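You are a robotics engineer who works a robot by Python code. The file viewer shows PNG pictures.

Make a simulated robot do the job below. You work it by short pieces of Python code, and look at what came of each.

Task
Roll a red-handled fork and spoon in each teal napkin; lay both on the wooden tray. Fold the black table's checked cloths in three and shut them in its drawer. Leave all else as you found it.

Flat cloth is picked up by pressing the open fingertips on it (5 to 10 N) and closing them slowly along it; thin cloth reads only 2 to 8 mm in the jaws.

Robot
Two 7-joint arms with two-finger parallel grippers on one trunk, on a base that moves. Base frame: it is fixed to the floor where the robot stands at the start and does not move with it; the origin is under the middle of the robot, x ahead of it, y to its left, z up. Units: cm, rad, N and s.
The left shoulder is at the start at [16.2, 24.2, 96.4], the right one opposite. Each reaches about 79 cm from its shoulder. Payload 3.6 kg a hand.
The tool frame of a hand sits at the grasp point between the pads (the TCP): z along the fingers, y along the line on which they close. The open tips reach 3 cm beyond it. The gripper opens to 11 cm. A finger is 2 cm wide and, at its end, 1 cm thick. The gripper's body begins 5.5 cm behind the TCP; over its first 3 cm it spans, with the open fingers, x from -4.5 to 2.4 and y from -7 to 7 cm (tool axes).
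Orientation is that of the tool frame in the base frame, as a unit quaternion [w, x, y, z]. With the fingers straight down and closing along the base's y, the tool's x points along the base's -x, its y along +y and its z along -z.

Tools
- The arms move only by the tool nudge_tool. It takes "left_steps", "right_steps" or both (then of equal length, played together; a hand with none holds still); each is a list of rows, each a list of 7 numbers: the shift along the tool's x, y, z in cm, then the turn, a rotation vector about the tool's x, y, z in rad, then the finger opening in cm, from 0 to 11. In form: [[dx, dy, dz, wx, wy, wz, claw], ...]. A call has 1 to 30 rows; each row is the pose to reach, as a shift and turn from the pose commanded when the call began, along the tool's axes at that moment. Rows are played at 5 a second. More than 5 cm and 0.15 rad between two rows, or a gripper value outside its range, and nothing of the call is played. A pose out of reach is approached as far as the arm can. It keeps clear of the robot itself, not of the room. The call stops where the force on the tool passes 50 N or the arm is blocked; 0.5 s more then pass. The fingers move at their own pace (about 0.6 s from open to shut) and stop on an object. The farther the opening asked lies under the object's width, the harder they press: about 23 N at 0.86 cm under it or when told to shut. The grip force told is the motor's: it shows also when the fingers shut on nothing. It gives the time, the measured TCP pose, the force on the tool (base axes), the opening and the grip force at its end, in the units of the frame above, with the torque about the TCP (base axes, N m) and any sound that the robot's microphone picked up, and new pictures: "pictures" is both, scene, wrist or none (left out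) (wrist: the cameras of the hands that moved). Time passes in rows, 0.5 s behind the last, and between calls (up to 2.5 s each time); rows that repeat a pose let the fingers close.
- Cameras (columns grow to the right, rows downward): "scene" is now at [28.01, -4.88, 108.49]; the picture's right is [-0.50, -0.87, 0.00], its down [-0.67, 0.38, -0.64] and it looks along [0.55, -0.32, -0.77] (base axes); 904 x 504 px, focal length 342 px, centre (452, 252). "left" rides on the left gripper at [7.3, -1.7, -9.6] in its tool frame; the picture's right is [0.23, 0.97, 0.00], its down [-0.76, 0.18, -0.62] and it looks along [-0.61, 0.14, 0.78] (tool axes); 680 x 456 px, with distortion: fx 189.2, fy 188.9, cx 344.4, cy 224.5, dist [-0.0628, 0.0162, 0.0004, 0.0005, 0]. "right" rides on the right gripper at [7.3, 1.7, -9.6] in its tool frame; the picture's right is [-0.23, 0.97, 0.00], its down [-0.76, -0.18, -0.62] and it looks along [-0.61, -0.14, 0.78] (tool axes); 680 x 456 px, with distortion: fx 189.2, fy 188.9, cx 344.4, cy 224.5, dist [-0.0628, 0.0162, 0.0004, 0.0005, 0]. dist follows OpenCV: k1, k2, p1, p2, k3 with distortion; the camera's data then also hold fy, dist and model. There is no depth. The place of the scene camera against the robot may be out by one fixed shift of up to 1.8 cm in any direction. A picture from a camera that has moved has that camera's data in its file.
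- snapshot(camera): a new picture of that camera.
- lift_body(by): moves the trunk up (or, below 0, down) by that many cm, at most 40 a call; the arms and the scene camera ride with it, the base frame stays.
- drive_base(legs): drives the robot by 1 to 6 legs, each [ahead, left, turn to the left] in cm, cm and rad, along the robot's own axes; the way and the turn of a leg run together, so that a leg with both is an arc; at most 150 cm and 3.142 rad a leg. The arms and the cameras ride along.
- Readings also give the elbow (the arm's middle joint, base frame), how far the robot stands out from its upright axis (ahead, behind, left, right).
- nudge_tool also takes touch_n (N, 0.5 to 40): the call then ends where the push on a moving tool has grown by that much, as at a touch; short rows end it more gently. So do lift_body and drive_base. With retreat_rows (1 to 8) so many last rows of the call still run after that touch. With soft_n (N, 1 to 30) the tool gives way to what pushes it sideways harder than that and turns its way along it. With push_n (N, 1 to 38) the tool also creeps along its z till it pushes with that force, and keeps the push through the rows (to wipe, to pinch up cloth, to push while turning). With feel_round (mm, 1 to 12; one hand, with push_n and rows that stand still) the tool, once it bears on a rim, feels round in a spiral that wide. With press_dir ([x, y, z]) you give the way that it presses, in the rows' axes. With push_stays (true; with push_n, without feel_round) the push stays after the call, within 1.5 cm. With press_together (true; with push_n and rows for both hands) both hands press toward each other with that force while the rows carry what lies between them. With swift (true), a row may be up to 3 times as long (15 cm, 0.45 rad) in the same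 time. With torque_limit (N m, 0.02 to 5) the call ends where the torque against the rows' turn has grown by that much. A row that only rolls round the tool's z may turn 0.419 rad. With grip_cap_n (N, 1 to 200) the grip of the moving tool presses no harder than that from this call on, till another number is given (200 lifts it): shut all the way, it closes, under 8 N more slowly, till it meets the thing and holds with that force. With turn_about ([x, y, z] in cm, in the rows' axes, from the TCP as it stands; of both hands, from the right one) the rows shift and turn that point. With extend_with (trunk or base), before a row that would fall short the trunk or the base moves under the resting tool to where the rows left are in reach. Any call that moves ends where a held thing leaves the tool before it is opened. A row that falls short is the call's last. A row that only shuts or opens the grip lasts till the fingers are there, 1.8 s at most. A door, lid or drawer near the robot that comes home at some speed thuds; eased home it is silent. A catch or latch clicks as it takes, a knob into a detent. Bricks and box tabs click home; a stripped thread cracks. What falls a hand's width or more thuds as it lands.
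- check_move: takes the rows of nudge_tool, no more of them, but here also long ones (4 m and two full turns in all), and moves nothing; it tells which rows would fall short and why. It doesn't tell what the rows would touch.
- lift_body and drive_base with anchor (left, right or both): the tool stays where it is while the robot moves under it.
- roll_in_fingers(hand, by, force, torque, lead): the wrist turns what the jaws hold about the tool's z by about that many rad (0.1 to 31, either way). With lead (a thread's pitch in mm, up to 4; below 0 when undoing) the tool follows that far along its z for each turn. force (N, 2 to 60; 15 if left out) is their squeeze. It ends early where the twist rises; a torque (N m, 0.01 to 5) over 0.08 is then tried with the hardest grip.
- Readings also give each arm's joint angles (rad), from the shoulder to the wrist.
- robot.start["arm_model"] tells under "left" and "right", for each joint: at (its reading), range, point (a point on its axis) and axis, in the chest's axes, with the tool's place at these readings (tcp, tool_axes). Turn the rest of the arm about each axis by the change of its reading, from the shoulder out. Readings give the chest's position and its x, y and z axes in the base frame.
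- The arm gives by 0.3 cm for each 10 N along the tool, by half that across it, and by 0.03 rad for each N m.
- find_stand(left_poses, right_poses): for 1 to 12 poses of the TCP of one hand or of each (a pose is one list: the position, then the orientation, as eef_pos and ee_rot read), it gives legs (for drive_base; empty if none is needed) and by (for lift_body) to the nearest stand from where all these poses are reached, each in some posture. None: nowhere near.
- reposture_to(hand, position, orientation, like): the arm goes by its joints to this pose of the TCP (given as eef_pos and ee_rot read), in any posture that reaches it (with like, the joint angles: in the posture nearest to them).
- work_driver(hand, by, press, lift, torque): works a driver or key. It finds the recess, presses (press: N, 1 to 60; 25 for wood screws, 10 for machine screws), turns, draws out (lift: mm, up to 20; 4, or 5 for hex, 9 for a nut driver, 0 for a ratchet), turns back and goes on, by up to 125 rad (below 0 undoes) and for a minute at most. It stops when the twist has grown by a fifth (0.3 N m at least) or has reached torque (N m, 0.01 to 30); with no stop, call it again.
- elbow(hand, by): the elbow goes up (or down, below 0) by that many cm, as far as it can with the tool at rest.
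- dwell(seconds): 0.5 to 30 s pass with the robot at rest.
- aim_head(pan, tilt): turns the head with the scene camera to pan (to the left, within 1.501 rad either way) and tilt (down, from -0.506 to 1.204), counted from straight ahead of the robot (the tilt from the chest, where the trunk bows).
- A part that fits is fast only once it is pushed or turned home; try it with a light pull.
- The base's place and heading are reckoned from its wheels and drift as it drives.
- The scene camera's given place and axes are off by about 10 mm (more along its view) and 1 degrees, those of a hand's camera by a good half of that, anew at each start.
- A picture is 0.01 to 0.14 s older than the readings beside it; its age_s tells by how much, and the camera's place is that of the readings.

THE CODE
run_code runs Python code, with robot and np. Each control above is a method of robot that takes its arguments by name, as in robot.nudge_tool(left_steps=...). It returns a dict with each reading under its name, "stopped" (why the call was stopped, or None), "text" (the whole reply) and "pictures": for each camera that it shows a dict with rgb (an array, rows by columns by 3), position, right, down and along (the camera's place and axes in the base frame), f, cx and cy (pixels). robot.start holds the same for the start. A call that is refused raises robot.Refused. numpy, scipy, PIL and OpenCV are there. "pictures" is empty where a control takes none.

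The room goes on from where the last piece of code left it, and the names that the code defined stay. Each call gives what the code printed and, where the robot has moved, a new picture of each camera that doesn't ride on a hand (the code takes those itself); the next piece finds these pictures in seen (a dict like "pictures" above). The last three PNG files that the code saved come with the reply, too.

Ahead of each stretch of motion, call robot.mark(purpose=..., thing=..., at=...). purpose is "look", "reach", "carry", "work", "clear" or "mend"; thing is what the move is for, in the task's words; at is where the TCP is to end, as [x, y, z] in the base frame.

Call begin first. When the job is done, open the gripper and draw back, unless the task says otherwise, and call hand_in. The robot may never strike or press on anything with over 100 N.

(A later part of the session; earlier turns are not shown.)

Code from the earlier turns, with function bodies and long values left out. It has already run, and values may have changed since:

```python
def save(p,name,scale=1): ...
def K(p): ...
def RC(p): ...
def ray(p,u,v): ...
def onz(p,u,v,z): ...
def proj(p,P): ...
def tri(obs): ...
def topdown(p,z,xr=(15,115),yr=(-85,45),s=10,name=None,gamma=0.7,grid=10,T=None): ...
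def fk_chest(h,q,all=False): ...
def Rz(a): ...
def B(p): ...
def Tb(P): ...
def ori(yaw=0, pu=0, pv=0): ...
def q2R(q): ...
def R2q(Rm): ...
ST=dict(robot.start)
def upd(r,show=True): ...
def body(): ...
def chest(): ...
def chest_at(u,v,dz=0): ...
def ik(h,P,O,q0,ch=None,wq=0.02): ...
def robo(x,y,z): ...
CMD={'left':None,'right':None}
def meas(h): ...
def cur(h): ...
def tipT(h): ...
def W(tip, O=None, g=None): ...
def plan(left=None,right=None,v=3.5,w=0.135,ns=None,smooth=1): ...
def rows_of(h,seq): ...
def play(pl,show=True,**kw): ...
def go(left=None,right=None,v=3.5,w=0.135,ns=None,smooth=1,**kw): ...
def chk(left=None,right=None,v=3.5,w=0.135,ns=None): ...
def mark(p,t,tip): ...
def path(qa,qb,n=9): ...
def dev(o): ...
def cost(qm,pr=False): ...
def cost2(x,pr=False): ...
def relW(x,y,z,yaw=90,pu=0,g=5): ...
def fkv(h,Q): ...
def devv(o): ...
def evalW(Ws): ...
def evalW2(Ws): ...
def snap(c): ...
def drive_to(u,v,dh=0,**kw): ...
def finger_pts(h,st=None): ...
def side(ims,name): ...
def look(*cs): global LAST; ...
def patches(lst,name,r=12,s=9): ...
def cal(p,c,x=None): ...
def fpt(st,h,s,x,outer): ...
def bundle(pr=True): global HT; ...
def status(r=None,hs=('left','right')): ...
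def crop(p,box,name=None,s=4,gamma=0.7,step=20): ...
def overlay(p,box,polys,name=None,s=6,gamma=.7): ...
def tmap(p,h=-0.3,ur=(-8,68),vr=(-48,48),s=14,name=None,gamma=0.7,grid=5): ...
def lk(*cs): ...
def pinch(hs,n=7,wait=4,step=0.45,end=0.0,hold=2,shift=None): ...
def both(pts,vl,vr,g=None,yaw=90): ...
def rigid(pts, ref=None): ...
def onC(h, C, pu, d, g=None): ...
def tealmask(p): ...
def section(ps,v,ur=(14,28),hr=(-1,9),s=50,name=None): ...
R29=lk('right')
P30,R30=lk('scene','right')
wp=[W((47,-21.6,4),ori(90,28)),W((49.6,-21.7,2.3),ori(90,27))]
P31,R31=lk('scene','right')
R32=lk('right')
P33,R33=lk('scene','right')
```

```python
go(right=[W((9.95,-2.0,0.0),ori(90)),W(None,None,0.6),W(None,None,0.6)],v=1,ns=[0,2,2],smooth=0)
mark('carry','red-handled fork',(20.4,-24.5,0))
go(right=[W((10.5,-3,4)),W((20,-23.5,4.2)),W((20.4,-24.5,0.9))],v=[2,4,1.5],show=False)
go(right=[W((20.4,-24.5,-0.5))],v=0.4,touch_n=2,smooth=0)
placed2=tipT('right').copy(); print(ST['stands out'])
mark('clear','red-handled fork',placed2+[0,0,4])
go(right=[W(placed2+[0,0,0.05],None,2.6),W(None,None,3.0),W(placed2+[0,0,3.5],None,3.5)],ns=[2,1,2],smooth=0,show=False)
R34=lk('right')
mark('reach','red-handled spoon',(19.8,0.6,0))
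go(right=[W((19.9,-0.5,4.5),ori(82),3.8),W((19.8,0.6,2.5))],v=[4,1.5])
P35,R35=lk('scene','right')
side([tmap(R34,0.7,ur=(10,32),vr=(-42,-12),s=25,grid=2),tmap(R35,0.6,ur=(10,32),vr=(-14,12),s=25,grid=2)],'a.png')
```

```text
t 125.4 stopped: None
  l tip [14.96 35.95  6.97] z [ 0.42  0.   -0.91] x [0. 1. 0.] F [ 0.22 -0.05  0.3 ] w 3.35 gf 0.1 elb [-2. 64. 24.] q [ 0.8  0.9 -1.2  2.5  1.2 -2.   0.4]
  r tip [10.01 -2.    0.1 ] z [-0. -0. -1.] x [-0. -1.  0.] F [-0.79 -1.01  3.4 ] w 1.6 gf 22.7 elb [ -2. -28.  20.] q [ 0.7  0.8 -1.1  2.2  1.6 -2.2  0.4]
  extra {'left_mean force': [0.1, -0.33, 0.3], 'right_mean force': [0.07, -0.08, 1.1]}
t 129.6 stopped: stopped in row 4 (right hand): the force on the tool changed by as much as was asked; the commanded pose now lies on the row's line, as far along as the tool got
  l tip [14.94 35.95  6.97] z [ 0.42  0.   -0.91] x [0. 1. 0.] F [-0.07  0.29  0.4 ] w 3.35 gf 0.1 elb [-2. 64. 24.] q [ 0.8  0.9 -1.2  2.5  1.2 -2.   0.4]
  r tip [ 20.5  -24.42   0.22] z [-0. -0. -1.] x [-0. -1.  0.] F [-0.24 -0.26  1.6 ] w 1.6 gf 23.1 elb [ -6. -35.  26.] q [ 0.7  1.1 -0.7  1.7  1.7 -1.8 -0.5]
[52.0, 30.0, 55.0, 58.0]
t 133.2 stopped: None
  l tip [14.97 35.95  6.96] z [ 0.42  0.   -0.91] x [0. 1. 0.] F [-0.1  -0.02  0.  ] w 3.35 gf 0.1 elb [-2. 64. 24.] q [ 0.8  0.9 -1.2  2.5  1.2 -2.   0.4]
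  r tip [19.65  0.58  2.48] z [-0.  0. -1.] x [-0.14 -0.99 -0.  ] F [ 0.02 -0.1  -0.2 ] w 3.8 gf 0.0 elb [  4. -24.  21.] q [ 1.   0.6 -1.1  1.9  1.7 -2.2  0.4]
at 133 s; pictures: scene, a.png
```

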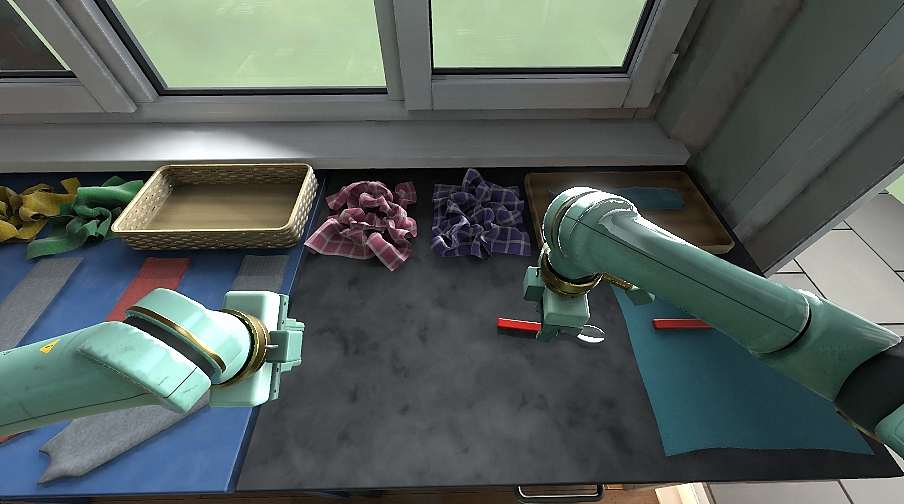

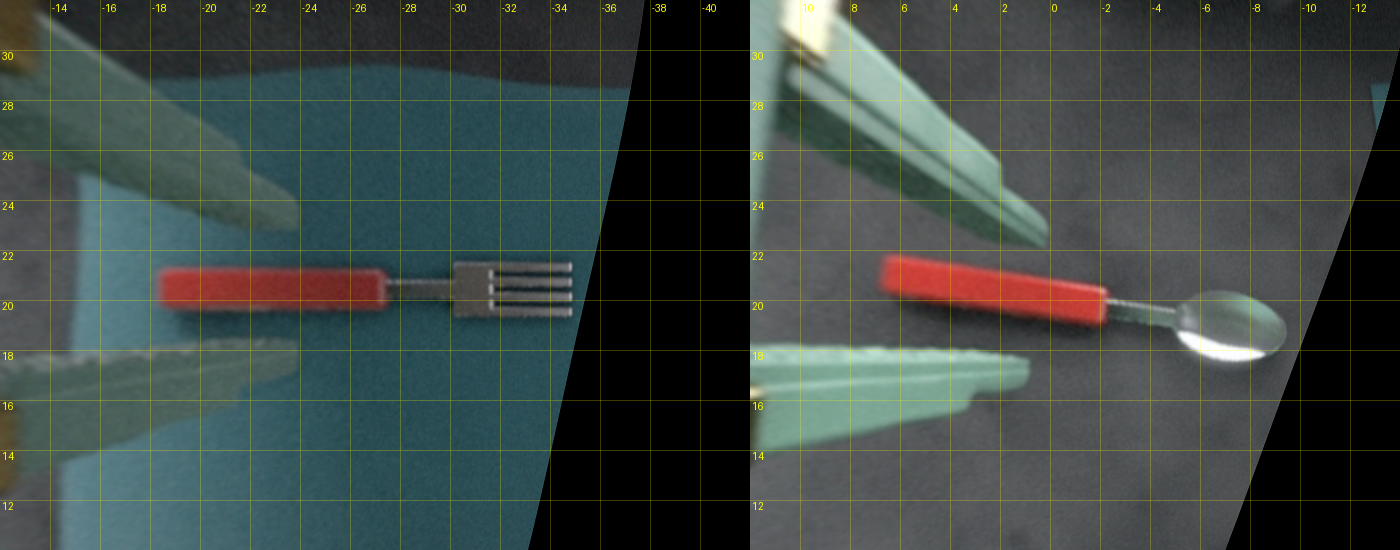

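```python
CMD['right']=None
go(right=[W((20.15,0.7,0.2),ori(82)),W(None,None,0.6),W(None,None,0.6)],v=1,ns=[0,2,2],smooth=0)
mark('carry','red-handled spoon',(20.5,-24.4,1.2))
go(right=[W((20.2,-0.3,4.3)),W((20.5,-23.4,4.6),ori(90)),W((20.5,-24.42,2.4))],v=[2,4,1.5],show=False)
CMD['right']=None
R36=lk('right'); status()
go(right=[W((20.5,-24.42,1.6)),W((20.5,-24.42,0.5))],v=[1,0.3],touch_n=1.5,smooth=0)
R37=lk('right')
side([crop(R36,(260,40,440,280),None,3),crop(R37,(260,40,440,280),None,3)],'a.png')
```

```text
t 135.4 stopped: None
  l tip [14.96 35.95  6.96] z [ 0.42  0.   -0.91] x [0. 1. 0.] F [-0.22  0.05  0.  ] w 3.35 gf 0.0 elb [-2. 64. 24.] q [ 0.8  0.9 -1.2  2.5  1.2 -2.   0.4]
  r tip [20.24  0.67  0.22] z [ 0. -0. -1.] x [-0.14 -0.99  0.  ] F [-0.02  0.1   0.8 ] w 1.6 gf 23.1 elb [  4. -23.  20.] q [ 0.9  0.6 -1.1  1.9  1.6 -2.1  0.4]
  extra {'left_mean force': [-0.15, 0.08, 0.03], 'right_mean force': [0.14, 0.07, 0.82]}
t 138.1 stopped: None
  l tip [14.97 35.95  6.97] z [ 0.42  0.   -0.91] x [0. 1. 0.] F [-0.05  0.19  0.3 ] w 3.35 gf 0.0 elb [-2. 64. 24.] q [ 0.8  0.9 -1.2  2.5  1.2 -2.   0.4]
  r tip [ 20.47 -24.5    2.52] z [ 0.   -0.01 -1.  ] x [-0.   -1.    0.01] F [ 0.   0.  -0.4] w 1.6 gf 22.8 elb [ -6. -35.  27.] q [ 0.7  1.1 -0.7  1.8  1.7 -1.9 -0.5]
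  extra {'left_mean force': [-0.15, 0.08, 0.03], 'right_mean force': [0.14, 0.07, 0.82], 'right hand out of reach, approached as far as the arm can': 'row 4 (row 4: the arm is stretched; short by 0.3 cm and 0.0 rad)'}
t 139.5 stopped: stopped in row 4 (right hand): the force on the tool changed by as much as was asked; the commanded pose now lies on the row's line, as far along as the tool got
  l tip [14.95 35.94  6.97] z [ 0.42  0.   -0.91] x [0. 1. 0.] F [0.17 0.14 0.1 ] w 3.35 gf 0.1 elb [-2. 64. 24.] q [ 0.8  0.9 -1.2  2.5  1.2 -2.   0.4]
  r tip [ 20.57 -24.38   1.27] z [ 0. -0. -1.] x [-0. -1.  0.] F [ 0.32 -0.03  0.1 ] w 1.6 gf 23.5 elb [ -6. -35.  26.] q [ 0.7  1.1 -0.7  1.8  1.7 -1.8 -0.5]
at 139 s; pictures: scene, a.png
```

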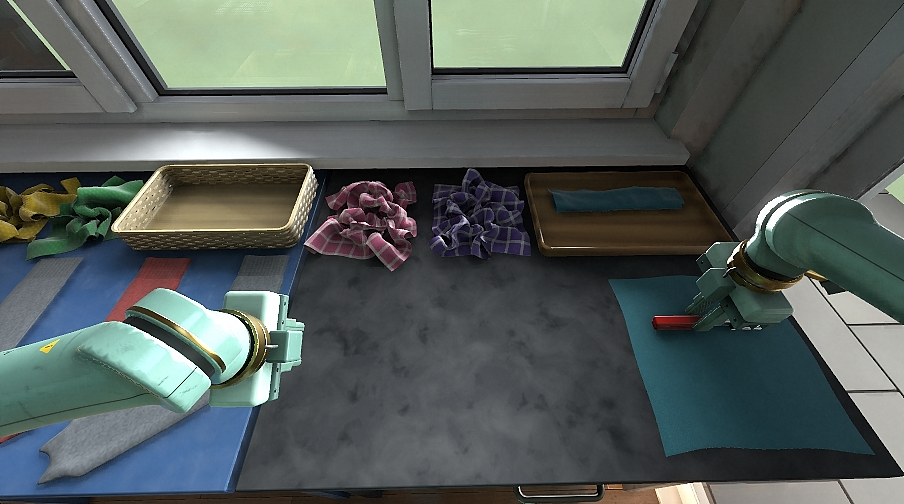

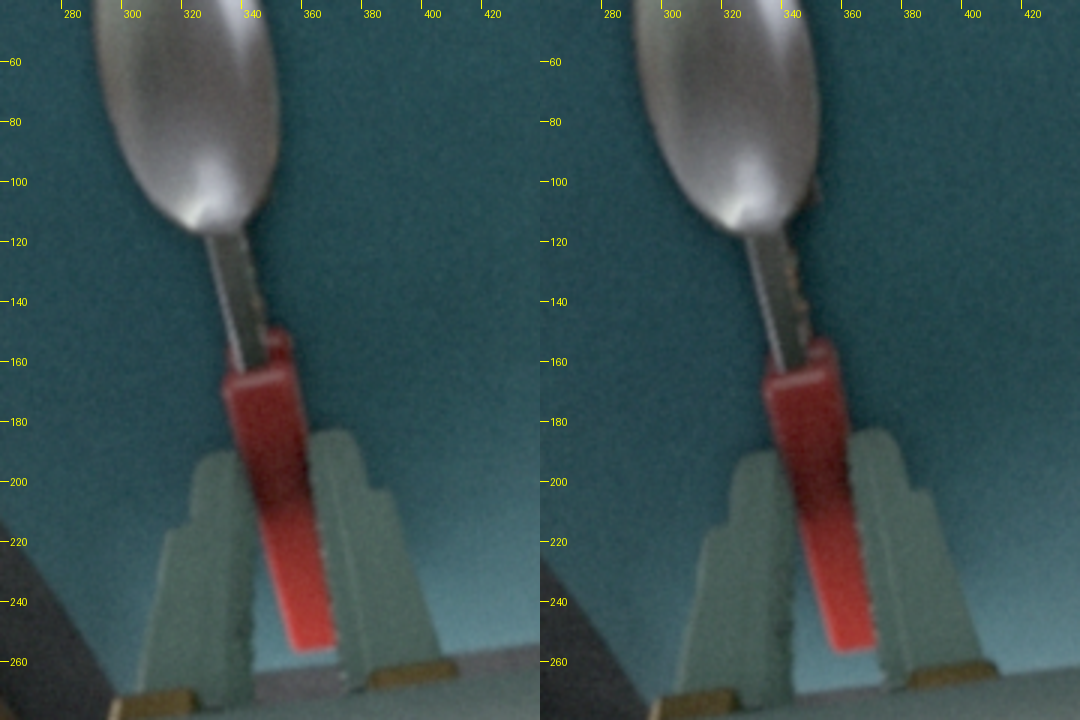

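```python
for k in [k for k in ST if k not in robot.start]: del ST[k]
t=tipT('right').copy()
mark('clear','red-handled spoon',t+[0,0,3])
go(right=[W(t,None,2.2),W(None,None,2.8),W(t+[0,0.5,3.0],None,3.5),W((16.5,-15.2,3),None,10.5),W((16.3,-14.9,0.6),None,10.5)],ns=[2,1,2,0,0],v=[2,2,2,3,1.3],show=False)
P38,R38=lk('scene','right')
tmap(R38,0.1,ur=(-2,34),vr=(-42,-6),s=22,grid=2,name='a.png'); status(hs=['right'])
```

```text
t 142.5 stopped: None
  r tip [ 16.27 -14.86   0.62] z [ 0.01  0.   -1.  ] x [-0. -1. -0.] F [ 0.12 -0.07 -0.2 ] w 10.5 gf 0.1 elb [ -6. -34.  24.] q [ 0.7  1.  -0.8  2.   1.6 -1.9 -0.2]
at 142 s; pictures: scene, a.png
```

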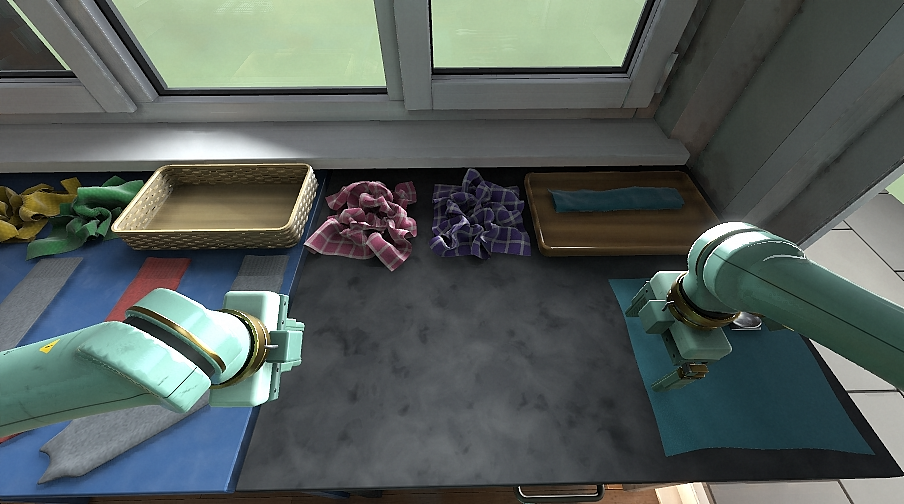

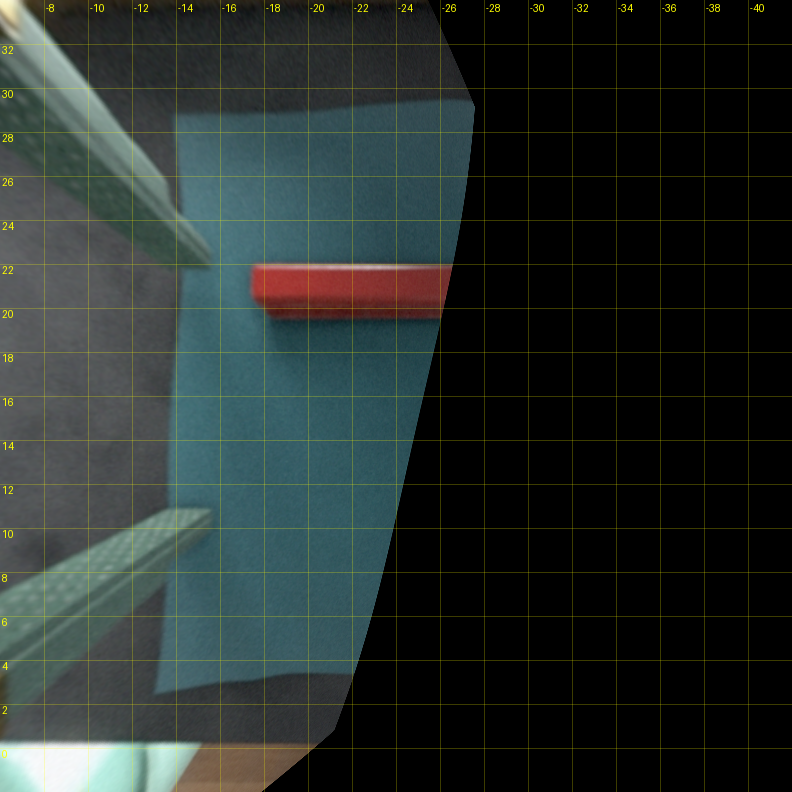

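```python
CMD['right']=None
mark('carry','teal napkin',(17.5,23.5,0))
pl=plan(right=[W((16.3,-15.5,0.25)),W(None),W((16.35,-14.7,0.25)),W((16.4,-13.2,0.25)),W((17.4,21.2,0.05)),W((17.45,22.7,0.05)),W((17.5,23.5,0.05))],v=2.0,ns=[1,4,1,1,0,1,1],smooth=0); print(len(pl['right']))
play(pl,push_n=6)
P39,R39=lk('scene','right')
tmap(R39,0.0,ur=(-2,34),vr=(-2,34),s=22,grid=2,name='a.png')
```

```text
27
t 148.3 stopped: None
  l tip [14.96 35.96  6.97] z [ 0.42  0.   -0.91] x [0. 1. 0.] F [-0.17  0.27  0.2 ] w 3.35 gf 0.0 elb [-2. 64. 24.] q [ 0.8  0.9 -1.2  2.5  1.2 -2.   0.4]
  r tip [17.45 23.44 -0.22] z [ 0.   -0.01 -1.  ] x [ 0.   -1.    0.01] F [ 0.16 -1.51  4.3 ] w 10.5 gf 0.0 elb [ 8. -4. 20.] q [ 1.  -0.1 -1.3  1.4  1.5 -2.1  0.5]
at 148 s; pictures: scene, a.png
```

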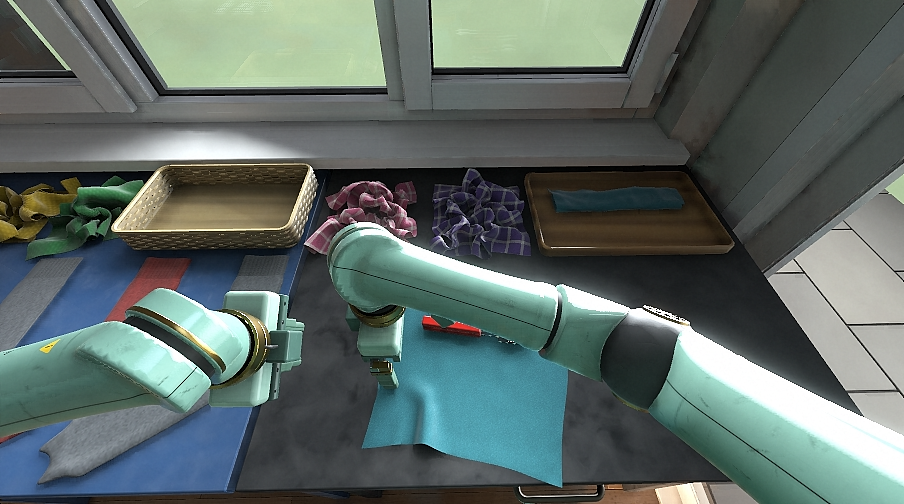

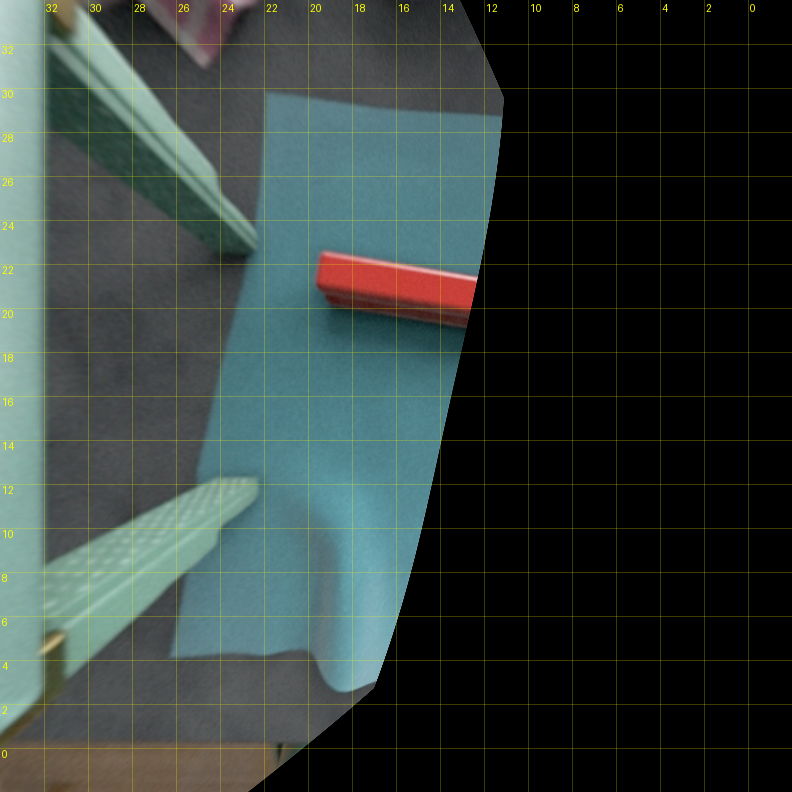

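```python
mark('reach','teal napkin',(24.3,2.2,0))
go(right=[W((17.5,23.2,3),None,9),W((20.5,12,5.5),ori(85),3.2),W((24.2,2.6,4.5),ori(81),3.2),W((24.3,2.2,1.8))],left=[None,W((21,27,6.5),ori(-95,10),3.2),W((26.5,16.6,4.8),ori(-99),3.2),W((26.6,16.1,2.1))],v=[2,3.5,3.5,1.5])
P40,L40,R40=lk('scene','left','right')
side([tmap(L40,0.2,ur=(14,34),vr=(2,30),s=25,grid=2),tmap(R40,-0.1,ur=(14,34),vr=(-10,18),s=25,grid=2)],'a.png')
tmap(P40,-0.2,ur=(-4,36),vr=(-12,32),s=22,grid=2,name='b.png')
```

```text
t 151.2 stopped: None
  l tip [26.49 16.07  1.86] z [-0.01  0.   -1.  ] x [0.16 0.99 0.  ] F [-0.05  0.19  0.6 ] w 3.35 gf 0.0 elb [11. 40. 22.] q [ 1.2  0.1 -1.2  1.3  1.6 -2.1  0.1]
  r tip [24.25  2.2   1.5 ] z [ 0.    0.01 -1.  ] x [-0.15 -0.99 -0.01] F [0.19 0.05 0.  ] w 3.2 gf 0.0 elb [  6. -20.  20.] q [ 1.   0.5 -1.   1.7  1.6 -2.2  0.3]
at 151 s; pictures: scene, a.png, b.png
```

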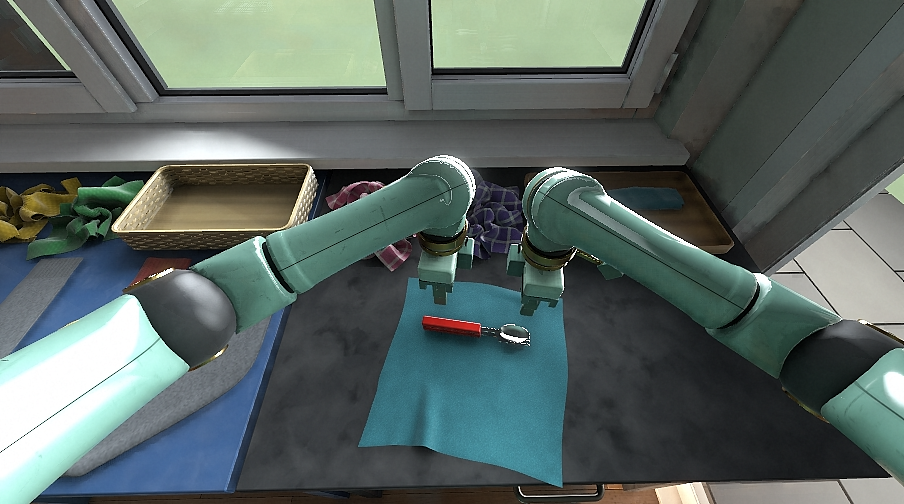

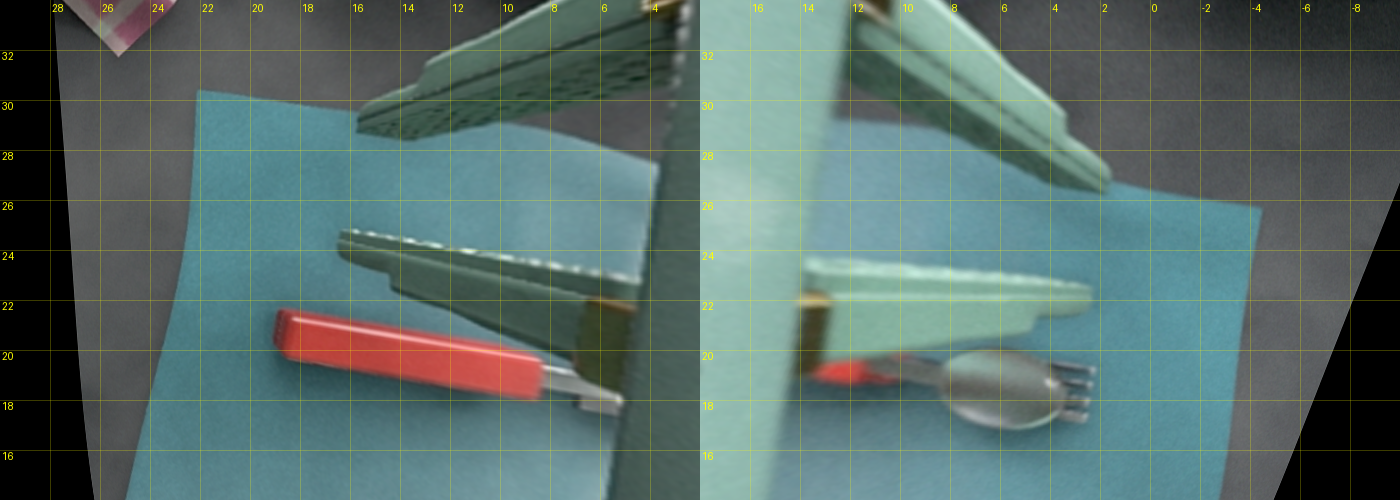

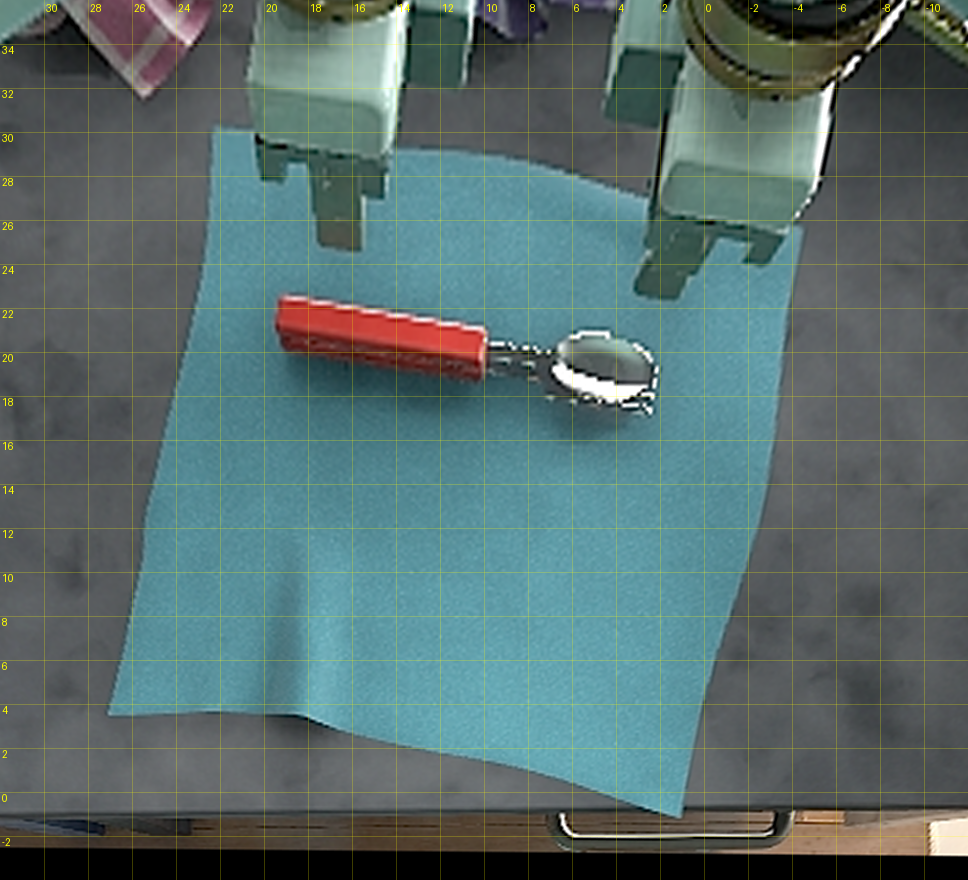

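```python
CMD['left']=CMD['right']=None
go(right=[W((24.9,2.3,0.2),ori(80))],left=[W((27.55,16.3,0.35),ori(-99))],v=1,show=False)
mark('work','teal napkin',(28.9,6.4,0.3))
pinch(['left','right'],wait=3,step=0.45,n=7.5)
P41,L41,R41=lk('scene','left','right')
side([crop(L41,(140,0,540,300),None,2),crop(R41,(140,0,540,300),None,2)],'b.png')
```

```text
t 156.5 stopped: None
  l tip [27.55 16.22  0.39] z [ 0.01 -0.   -1.  ] x [ 0.16  0.99 -0.  ] F [-0.32 -0.8   7.1 ] w 0.2 gf 14.7 elb [11. 40. 22.] q [ 1.1  0.1 -1.2  1.3  1.5 -2.  -0. ]
  r tip [24.86  2.36 -0.19] z [ 0.  0. -1.] x [-0.18 -0.98 -0.  ] F [-1.14 -0.38  7.6 ] w 0.2 gf 22.8 elb [  6. -19.  20.] q [ 1.   0.4 -1.   1.6  1.6 -2.1  0.3]
  extra {'left_mean force': [0.14, -0.25, 7.19], 'right_mean force': [-0.15, 0.03, 6.8]}
at 157 s; pictures: scene, b.png
```

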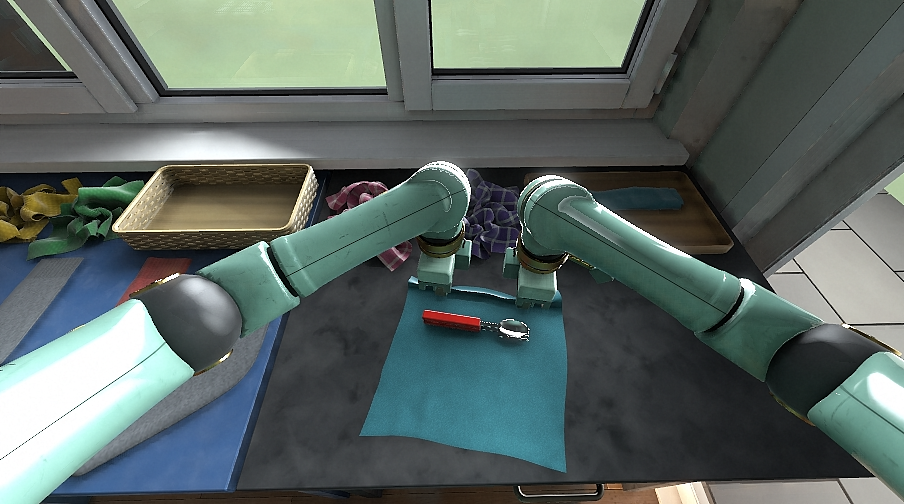

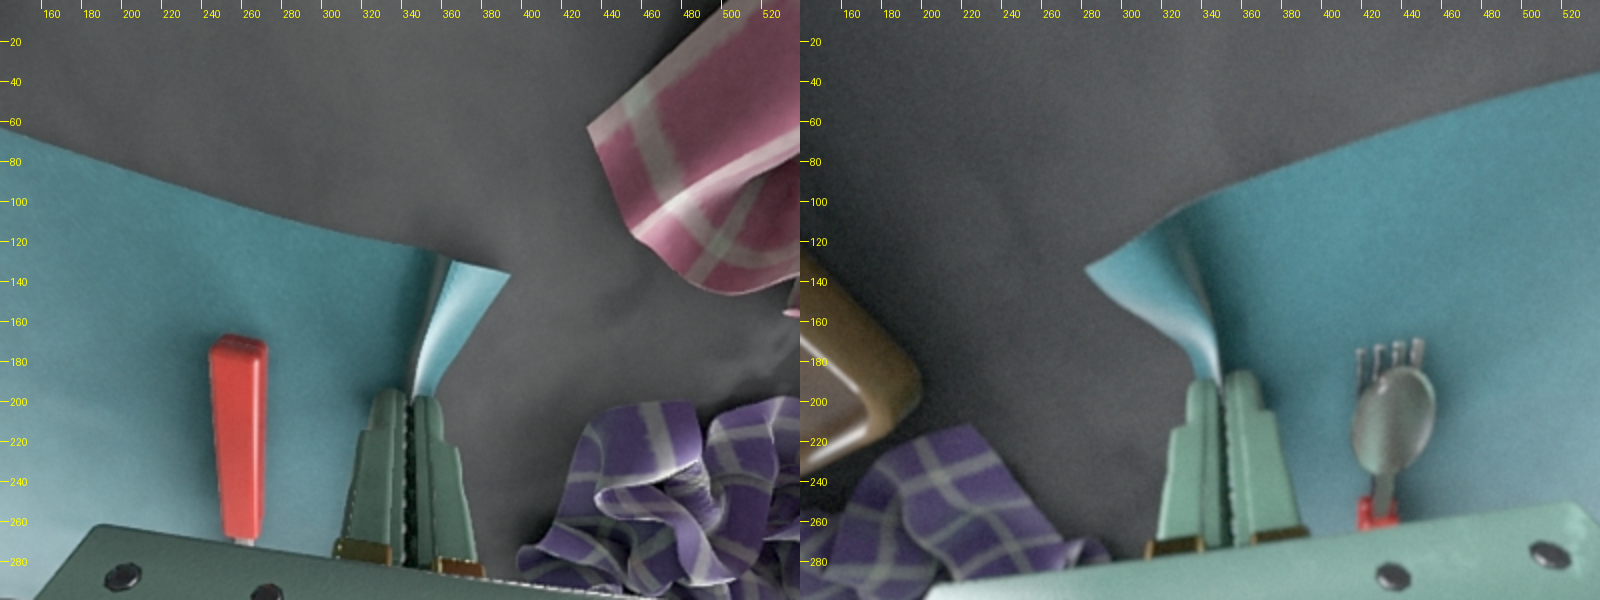

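```python
CMD['left']=CMD['right']=None
REF=(tipT('left'),tipT('right'),cur('left')[1],cur('right')[1])
go(**rigid([(26.4,9.6,0.6,1,0),(27.9,13.2,0.6,10,0)],REF),v=1.0)
P42,L42,R42=lk('scene','left','right')
tmap(P42,-0.2,ur=(-4,36),vr=(-10,34),s=22,grid=2,name='b.png')
side([tmap(L42,1.6,ur=(14,34),vr=(8,32),s=25,grid=2),tmap(R42,1.2,ur=(14,34),vr=(-4,20),s=25,grid=2)],'a.png')
```

```text
t 158.2 stopped: None
  l tip [28.01 20.32  0.69] z [-0.    0.01 -1.  ] x [-0.02  1.    0.01] F [ 0.14 -0.58 -0.2 ] w 0.2 gf 14.0 elb [10. 43. 22.] q [ 1.1  0.2 -1.1  1.4  1.6 -2.1  0.1]
  r tip [27.73  6.05  0.05] z [ 0.  0. -1.] x [-0.01 -1.   -0.  ] F [ 0.34  0.29 -0.2 ] w 0.2 gf 23.5 elb [  8. -15.  21.] q [ 1.   0.3 -1.   1.4  1.6 -2.1  0.1]
at 158 s; pictures: scene, b.png, a.png
```

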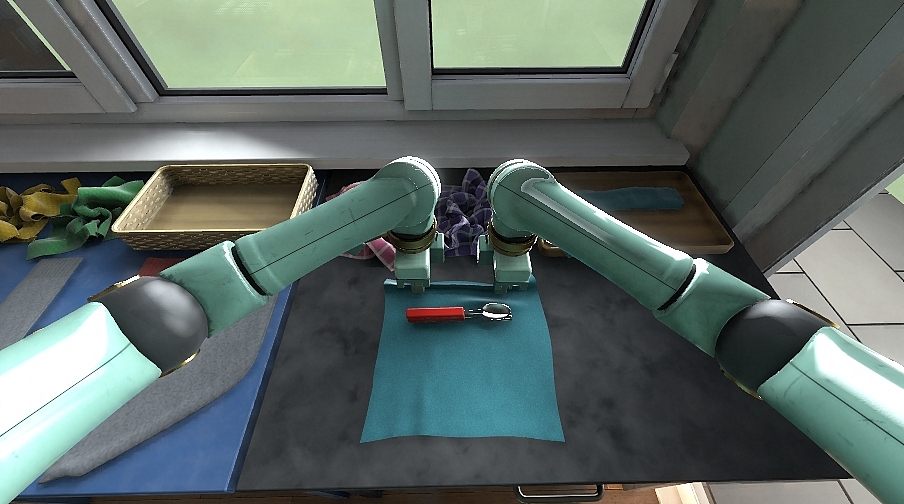

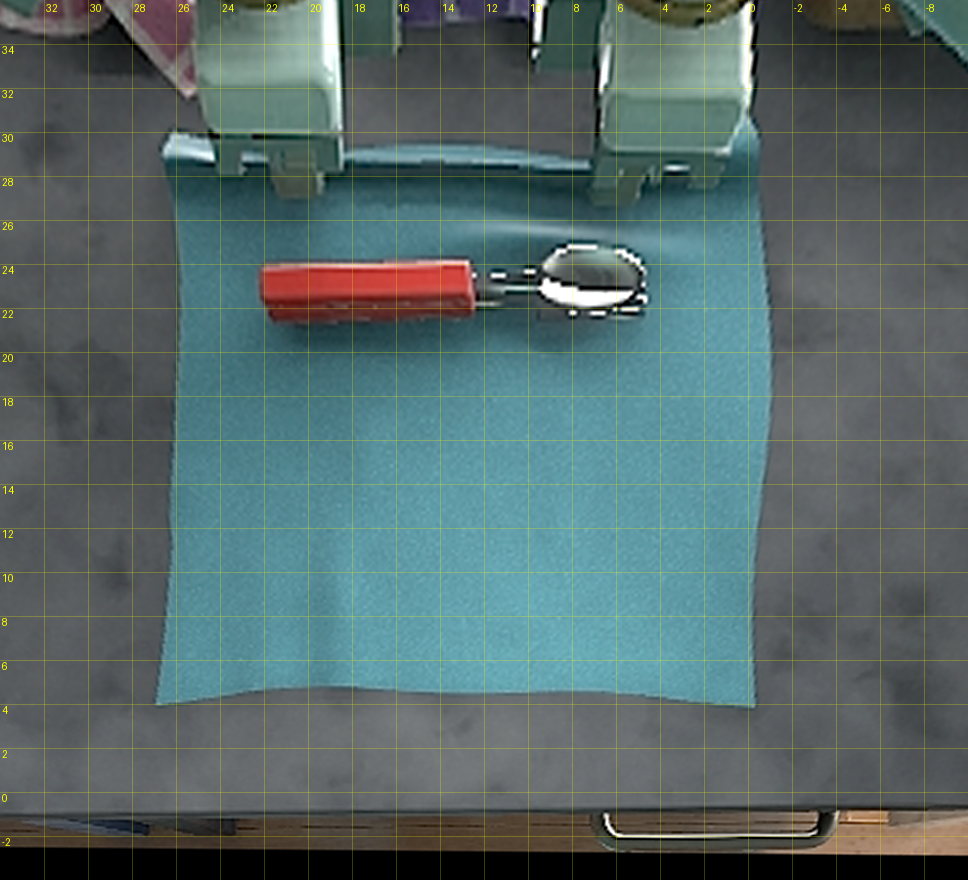

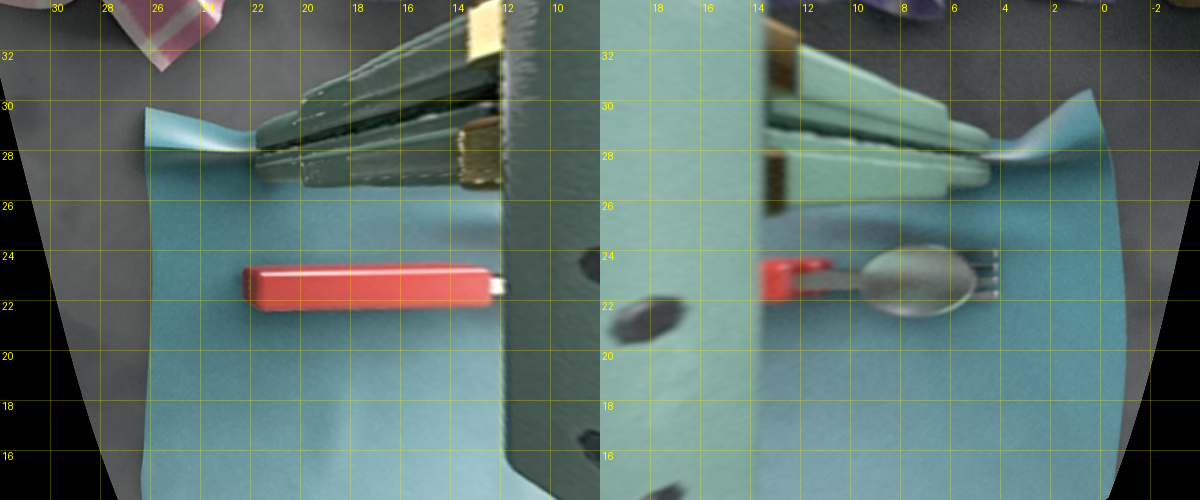

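```python
CMD['left']=CMD['right']=None
pL=[(27.4,2.2,5),(25.6,3.8,15),(23.3,4.4,27),(21.5,3.6,38),(20.6,2.8,46)]
pR=[(27.3,1.8,5),(26.0,3.2,15),(24.0,3.8,27),(22.3,3.3,38),(21.3,2.7,46)]
Lw=[W((u,20.3,h+.4),ori(-90,p)) for u,h,p in pL]; Rw=[W((u,6.1,h),ori(90,p)) for u,h,p in pR]
mark('work','teal napkin',(21.3,6.1,2.7))
go(left=Lw,right=Rw,v=1.3)
P43=lk('scene')
mark('clear','teal napkin',(14,6,5))
pL=[(20.3,2.8,46,1.0),(20.0,2.9,46,2.2),(18.5,3.4,44,2.6),(15.5,5,34,3.0)]
Lw=[W((u,20.3,h+.4),ori(-90,p),g) for u,h,p,g in pL]; Rw=[W((u+.7,6.1,h),ori(90,p),g) for u,h,p,g in pL]
go(left=Lw,right=Rw,v=1.3,ns=[2,2,0,0],show=False)
P44,L44,R44=lk('scene','left','right')
side([crop(L44,(200,60,520,300),None,2.5),crop(R44,(180,30,500,270),None,2.5)],'a.png')
crop(P44,(360,275,570,370),'b.png',7)
```

```text
t 161.1 stopped: None
  l tip [20.59 20.35  3.06] z [ 0.72 -0.   -0.69] x [ 0.    1.   -0.01] F [ 0.09 -0.8   0.1 ] w 0.2 gf 14.4 elb [ 4. 49. 17.] q [ 0.9  0.4 -1.5  2.1  0.6 -2.1  0.7]
  r tip [21.32  6.15  2.7 ] z [ 0.72  0.   -0.7 ] x [ 0. -1.  0.] F [ 0.62  1.69 -0.9 ] w 0.2 gf 22.5 elb [ -0. -22.  16.] q [ 0.8  0.5 -1.4  2.2  0.5 -1.9  0.4]
at 164 s; pictures: scene, a.png, b.png
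```

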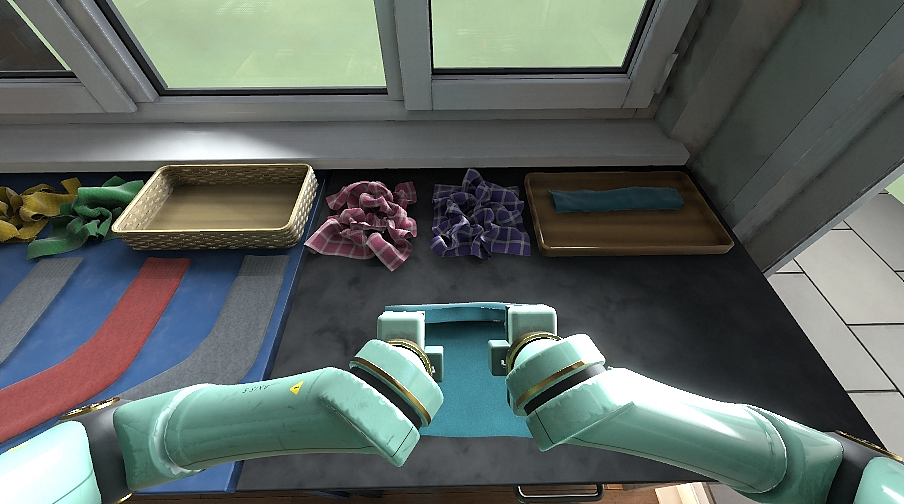

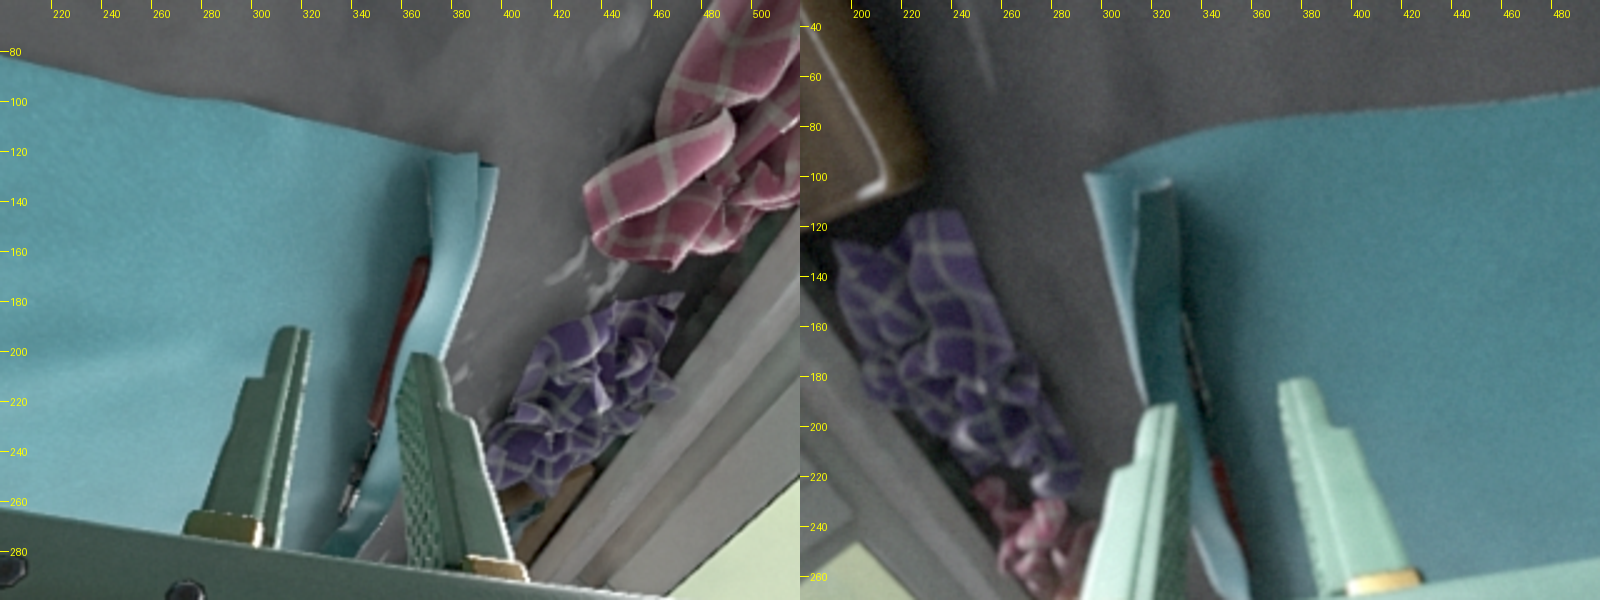

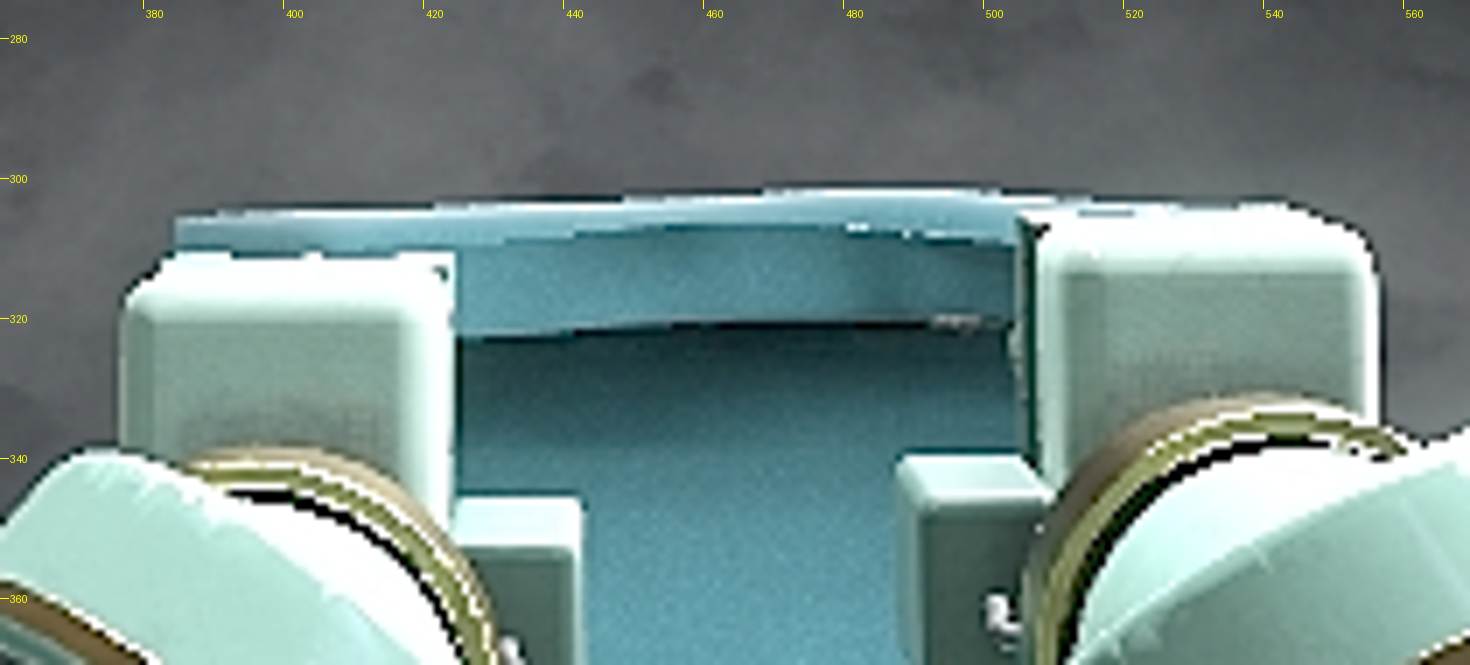

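```python
mark('reach','teal napkin',(6.5,4,0))
Lw=[W((8,22,4),ori(-90,6),3.3),W((6.6,22.5,1.7),ori(-90))]; Rw=[W((8,4.4,4),ori(90,6),3.3),W((6.4,4,1.3),ori(90))]
chk(left=Lw,right=Rw)
go(left=Lw,right=Rw,v=[2.5,1.5])
P45,L45,R45=lk('scene','left','right')
side([tmap(L45,0.3,ur=(0,26),vr=(12,32),s=28,grid=2),tmap(R45,-0.2,ur=(0,26),vr=(-6,14),s=28,grid=2)],'a.png')
```

```text
5 rows: every row is in reach
t 165.4 stopped: None
  l tip [ 6.63 22.5   1.58] z [ 0. -0. -1.] x [ 0.  1. -0.] F [-0.03 -0.32  0.1 ] w 3.2 gf 0.1 elb [ 3. 50. 16.] q [ 0.8  0.4 -1.3  2.2  1.7 -2.5  0.9]
  r tip [6.44 3.97 1.26] z [-0.01 -0.   -1.  ] x [ 0. -1.  0.] F [0.19 0.05 0.1 ] w 3.17 gf 0.2 elb [ -2. -23.  16.] q [ 0.7  0.6 -1.1  2.3  1.7 -2.5  0.7]
at 165 s; pictures: scene, a.png
```

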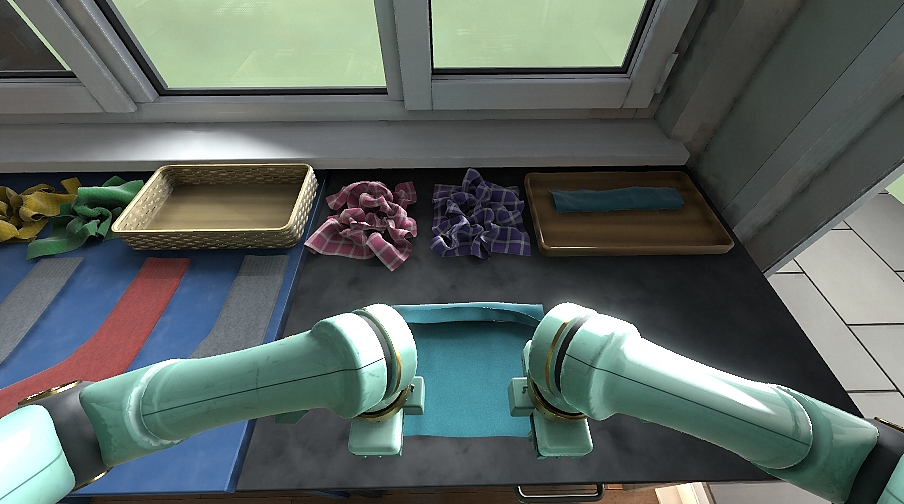

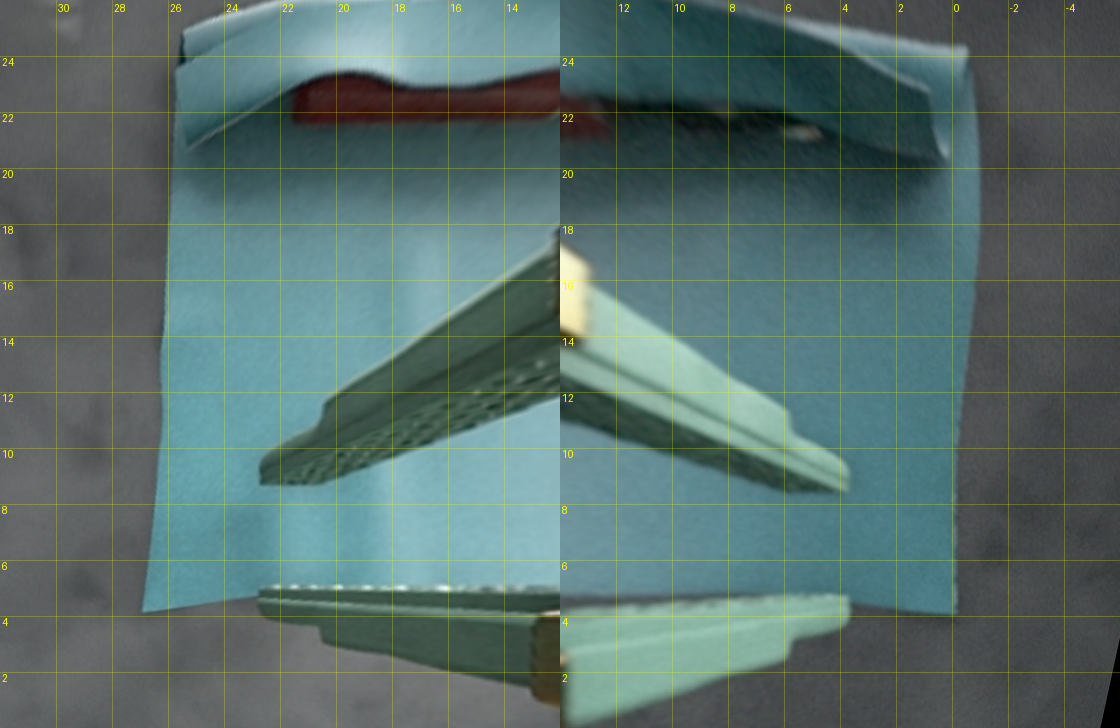

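```python
CMD['left']=CMD['right']=None
go(right=[W((6.6,4,0.05),ori(90))],left=[W((6.9,22.5,0.5),ori(-90))],v=1,show=False)
mark('work','teal napkin',(6.6,4,-0.2))
pinch(['left','right'],wait=3,step=0.45,n=7.5)
ok=ST['left_gripper_width']>0.1 and ST['right_gripper_width']>0.1
P46,L46,R46=lk('scene','left','right')
side([tmap(L46,0.3,ur=(0,26),vr=(12,32),s=28,grid=2),tmap(R46,-0.2,ur=(0,26),vr=(-6,14),s=28,grid=2)],'a.png')
```

```text
t 176.1 stopped: None
  l tip [ 6.91 22.47  0.42] z [ 0.   -0.01 -1.  ] x [-0.    1.   -0.01] F [-0.28  1.17 10.7 ] w 0.2 gf 13.6 elb [ 2. 50. 15.] q [ 0.8  0.4 -1.2  2.2  1.6 -2.4  0.8]
  r tip [ 6.57  4.03 -0.16] z [ 0. -0. -1.] x [ 0. -1.  0.] F [-0.61 -0.46  7.1 ] w 0.42 gf 2.3 elb [ -3. -22.  15.] q [ 0.6  0.5 -1.1  2.3  1.6 -2.4  0.7]
  extra {'left_mean force': [-0.3, -0.41, 7.33], 'right_mean force': [-0.75, 0.0, 7.23]}
at 176 s; pictures: scene, a.png
```

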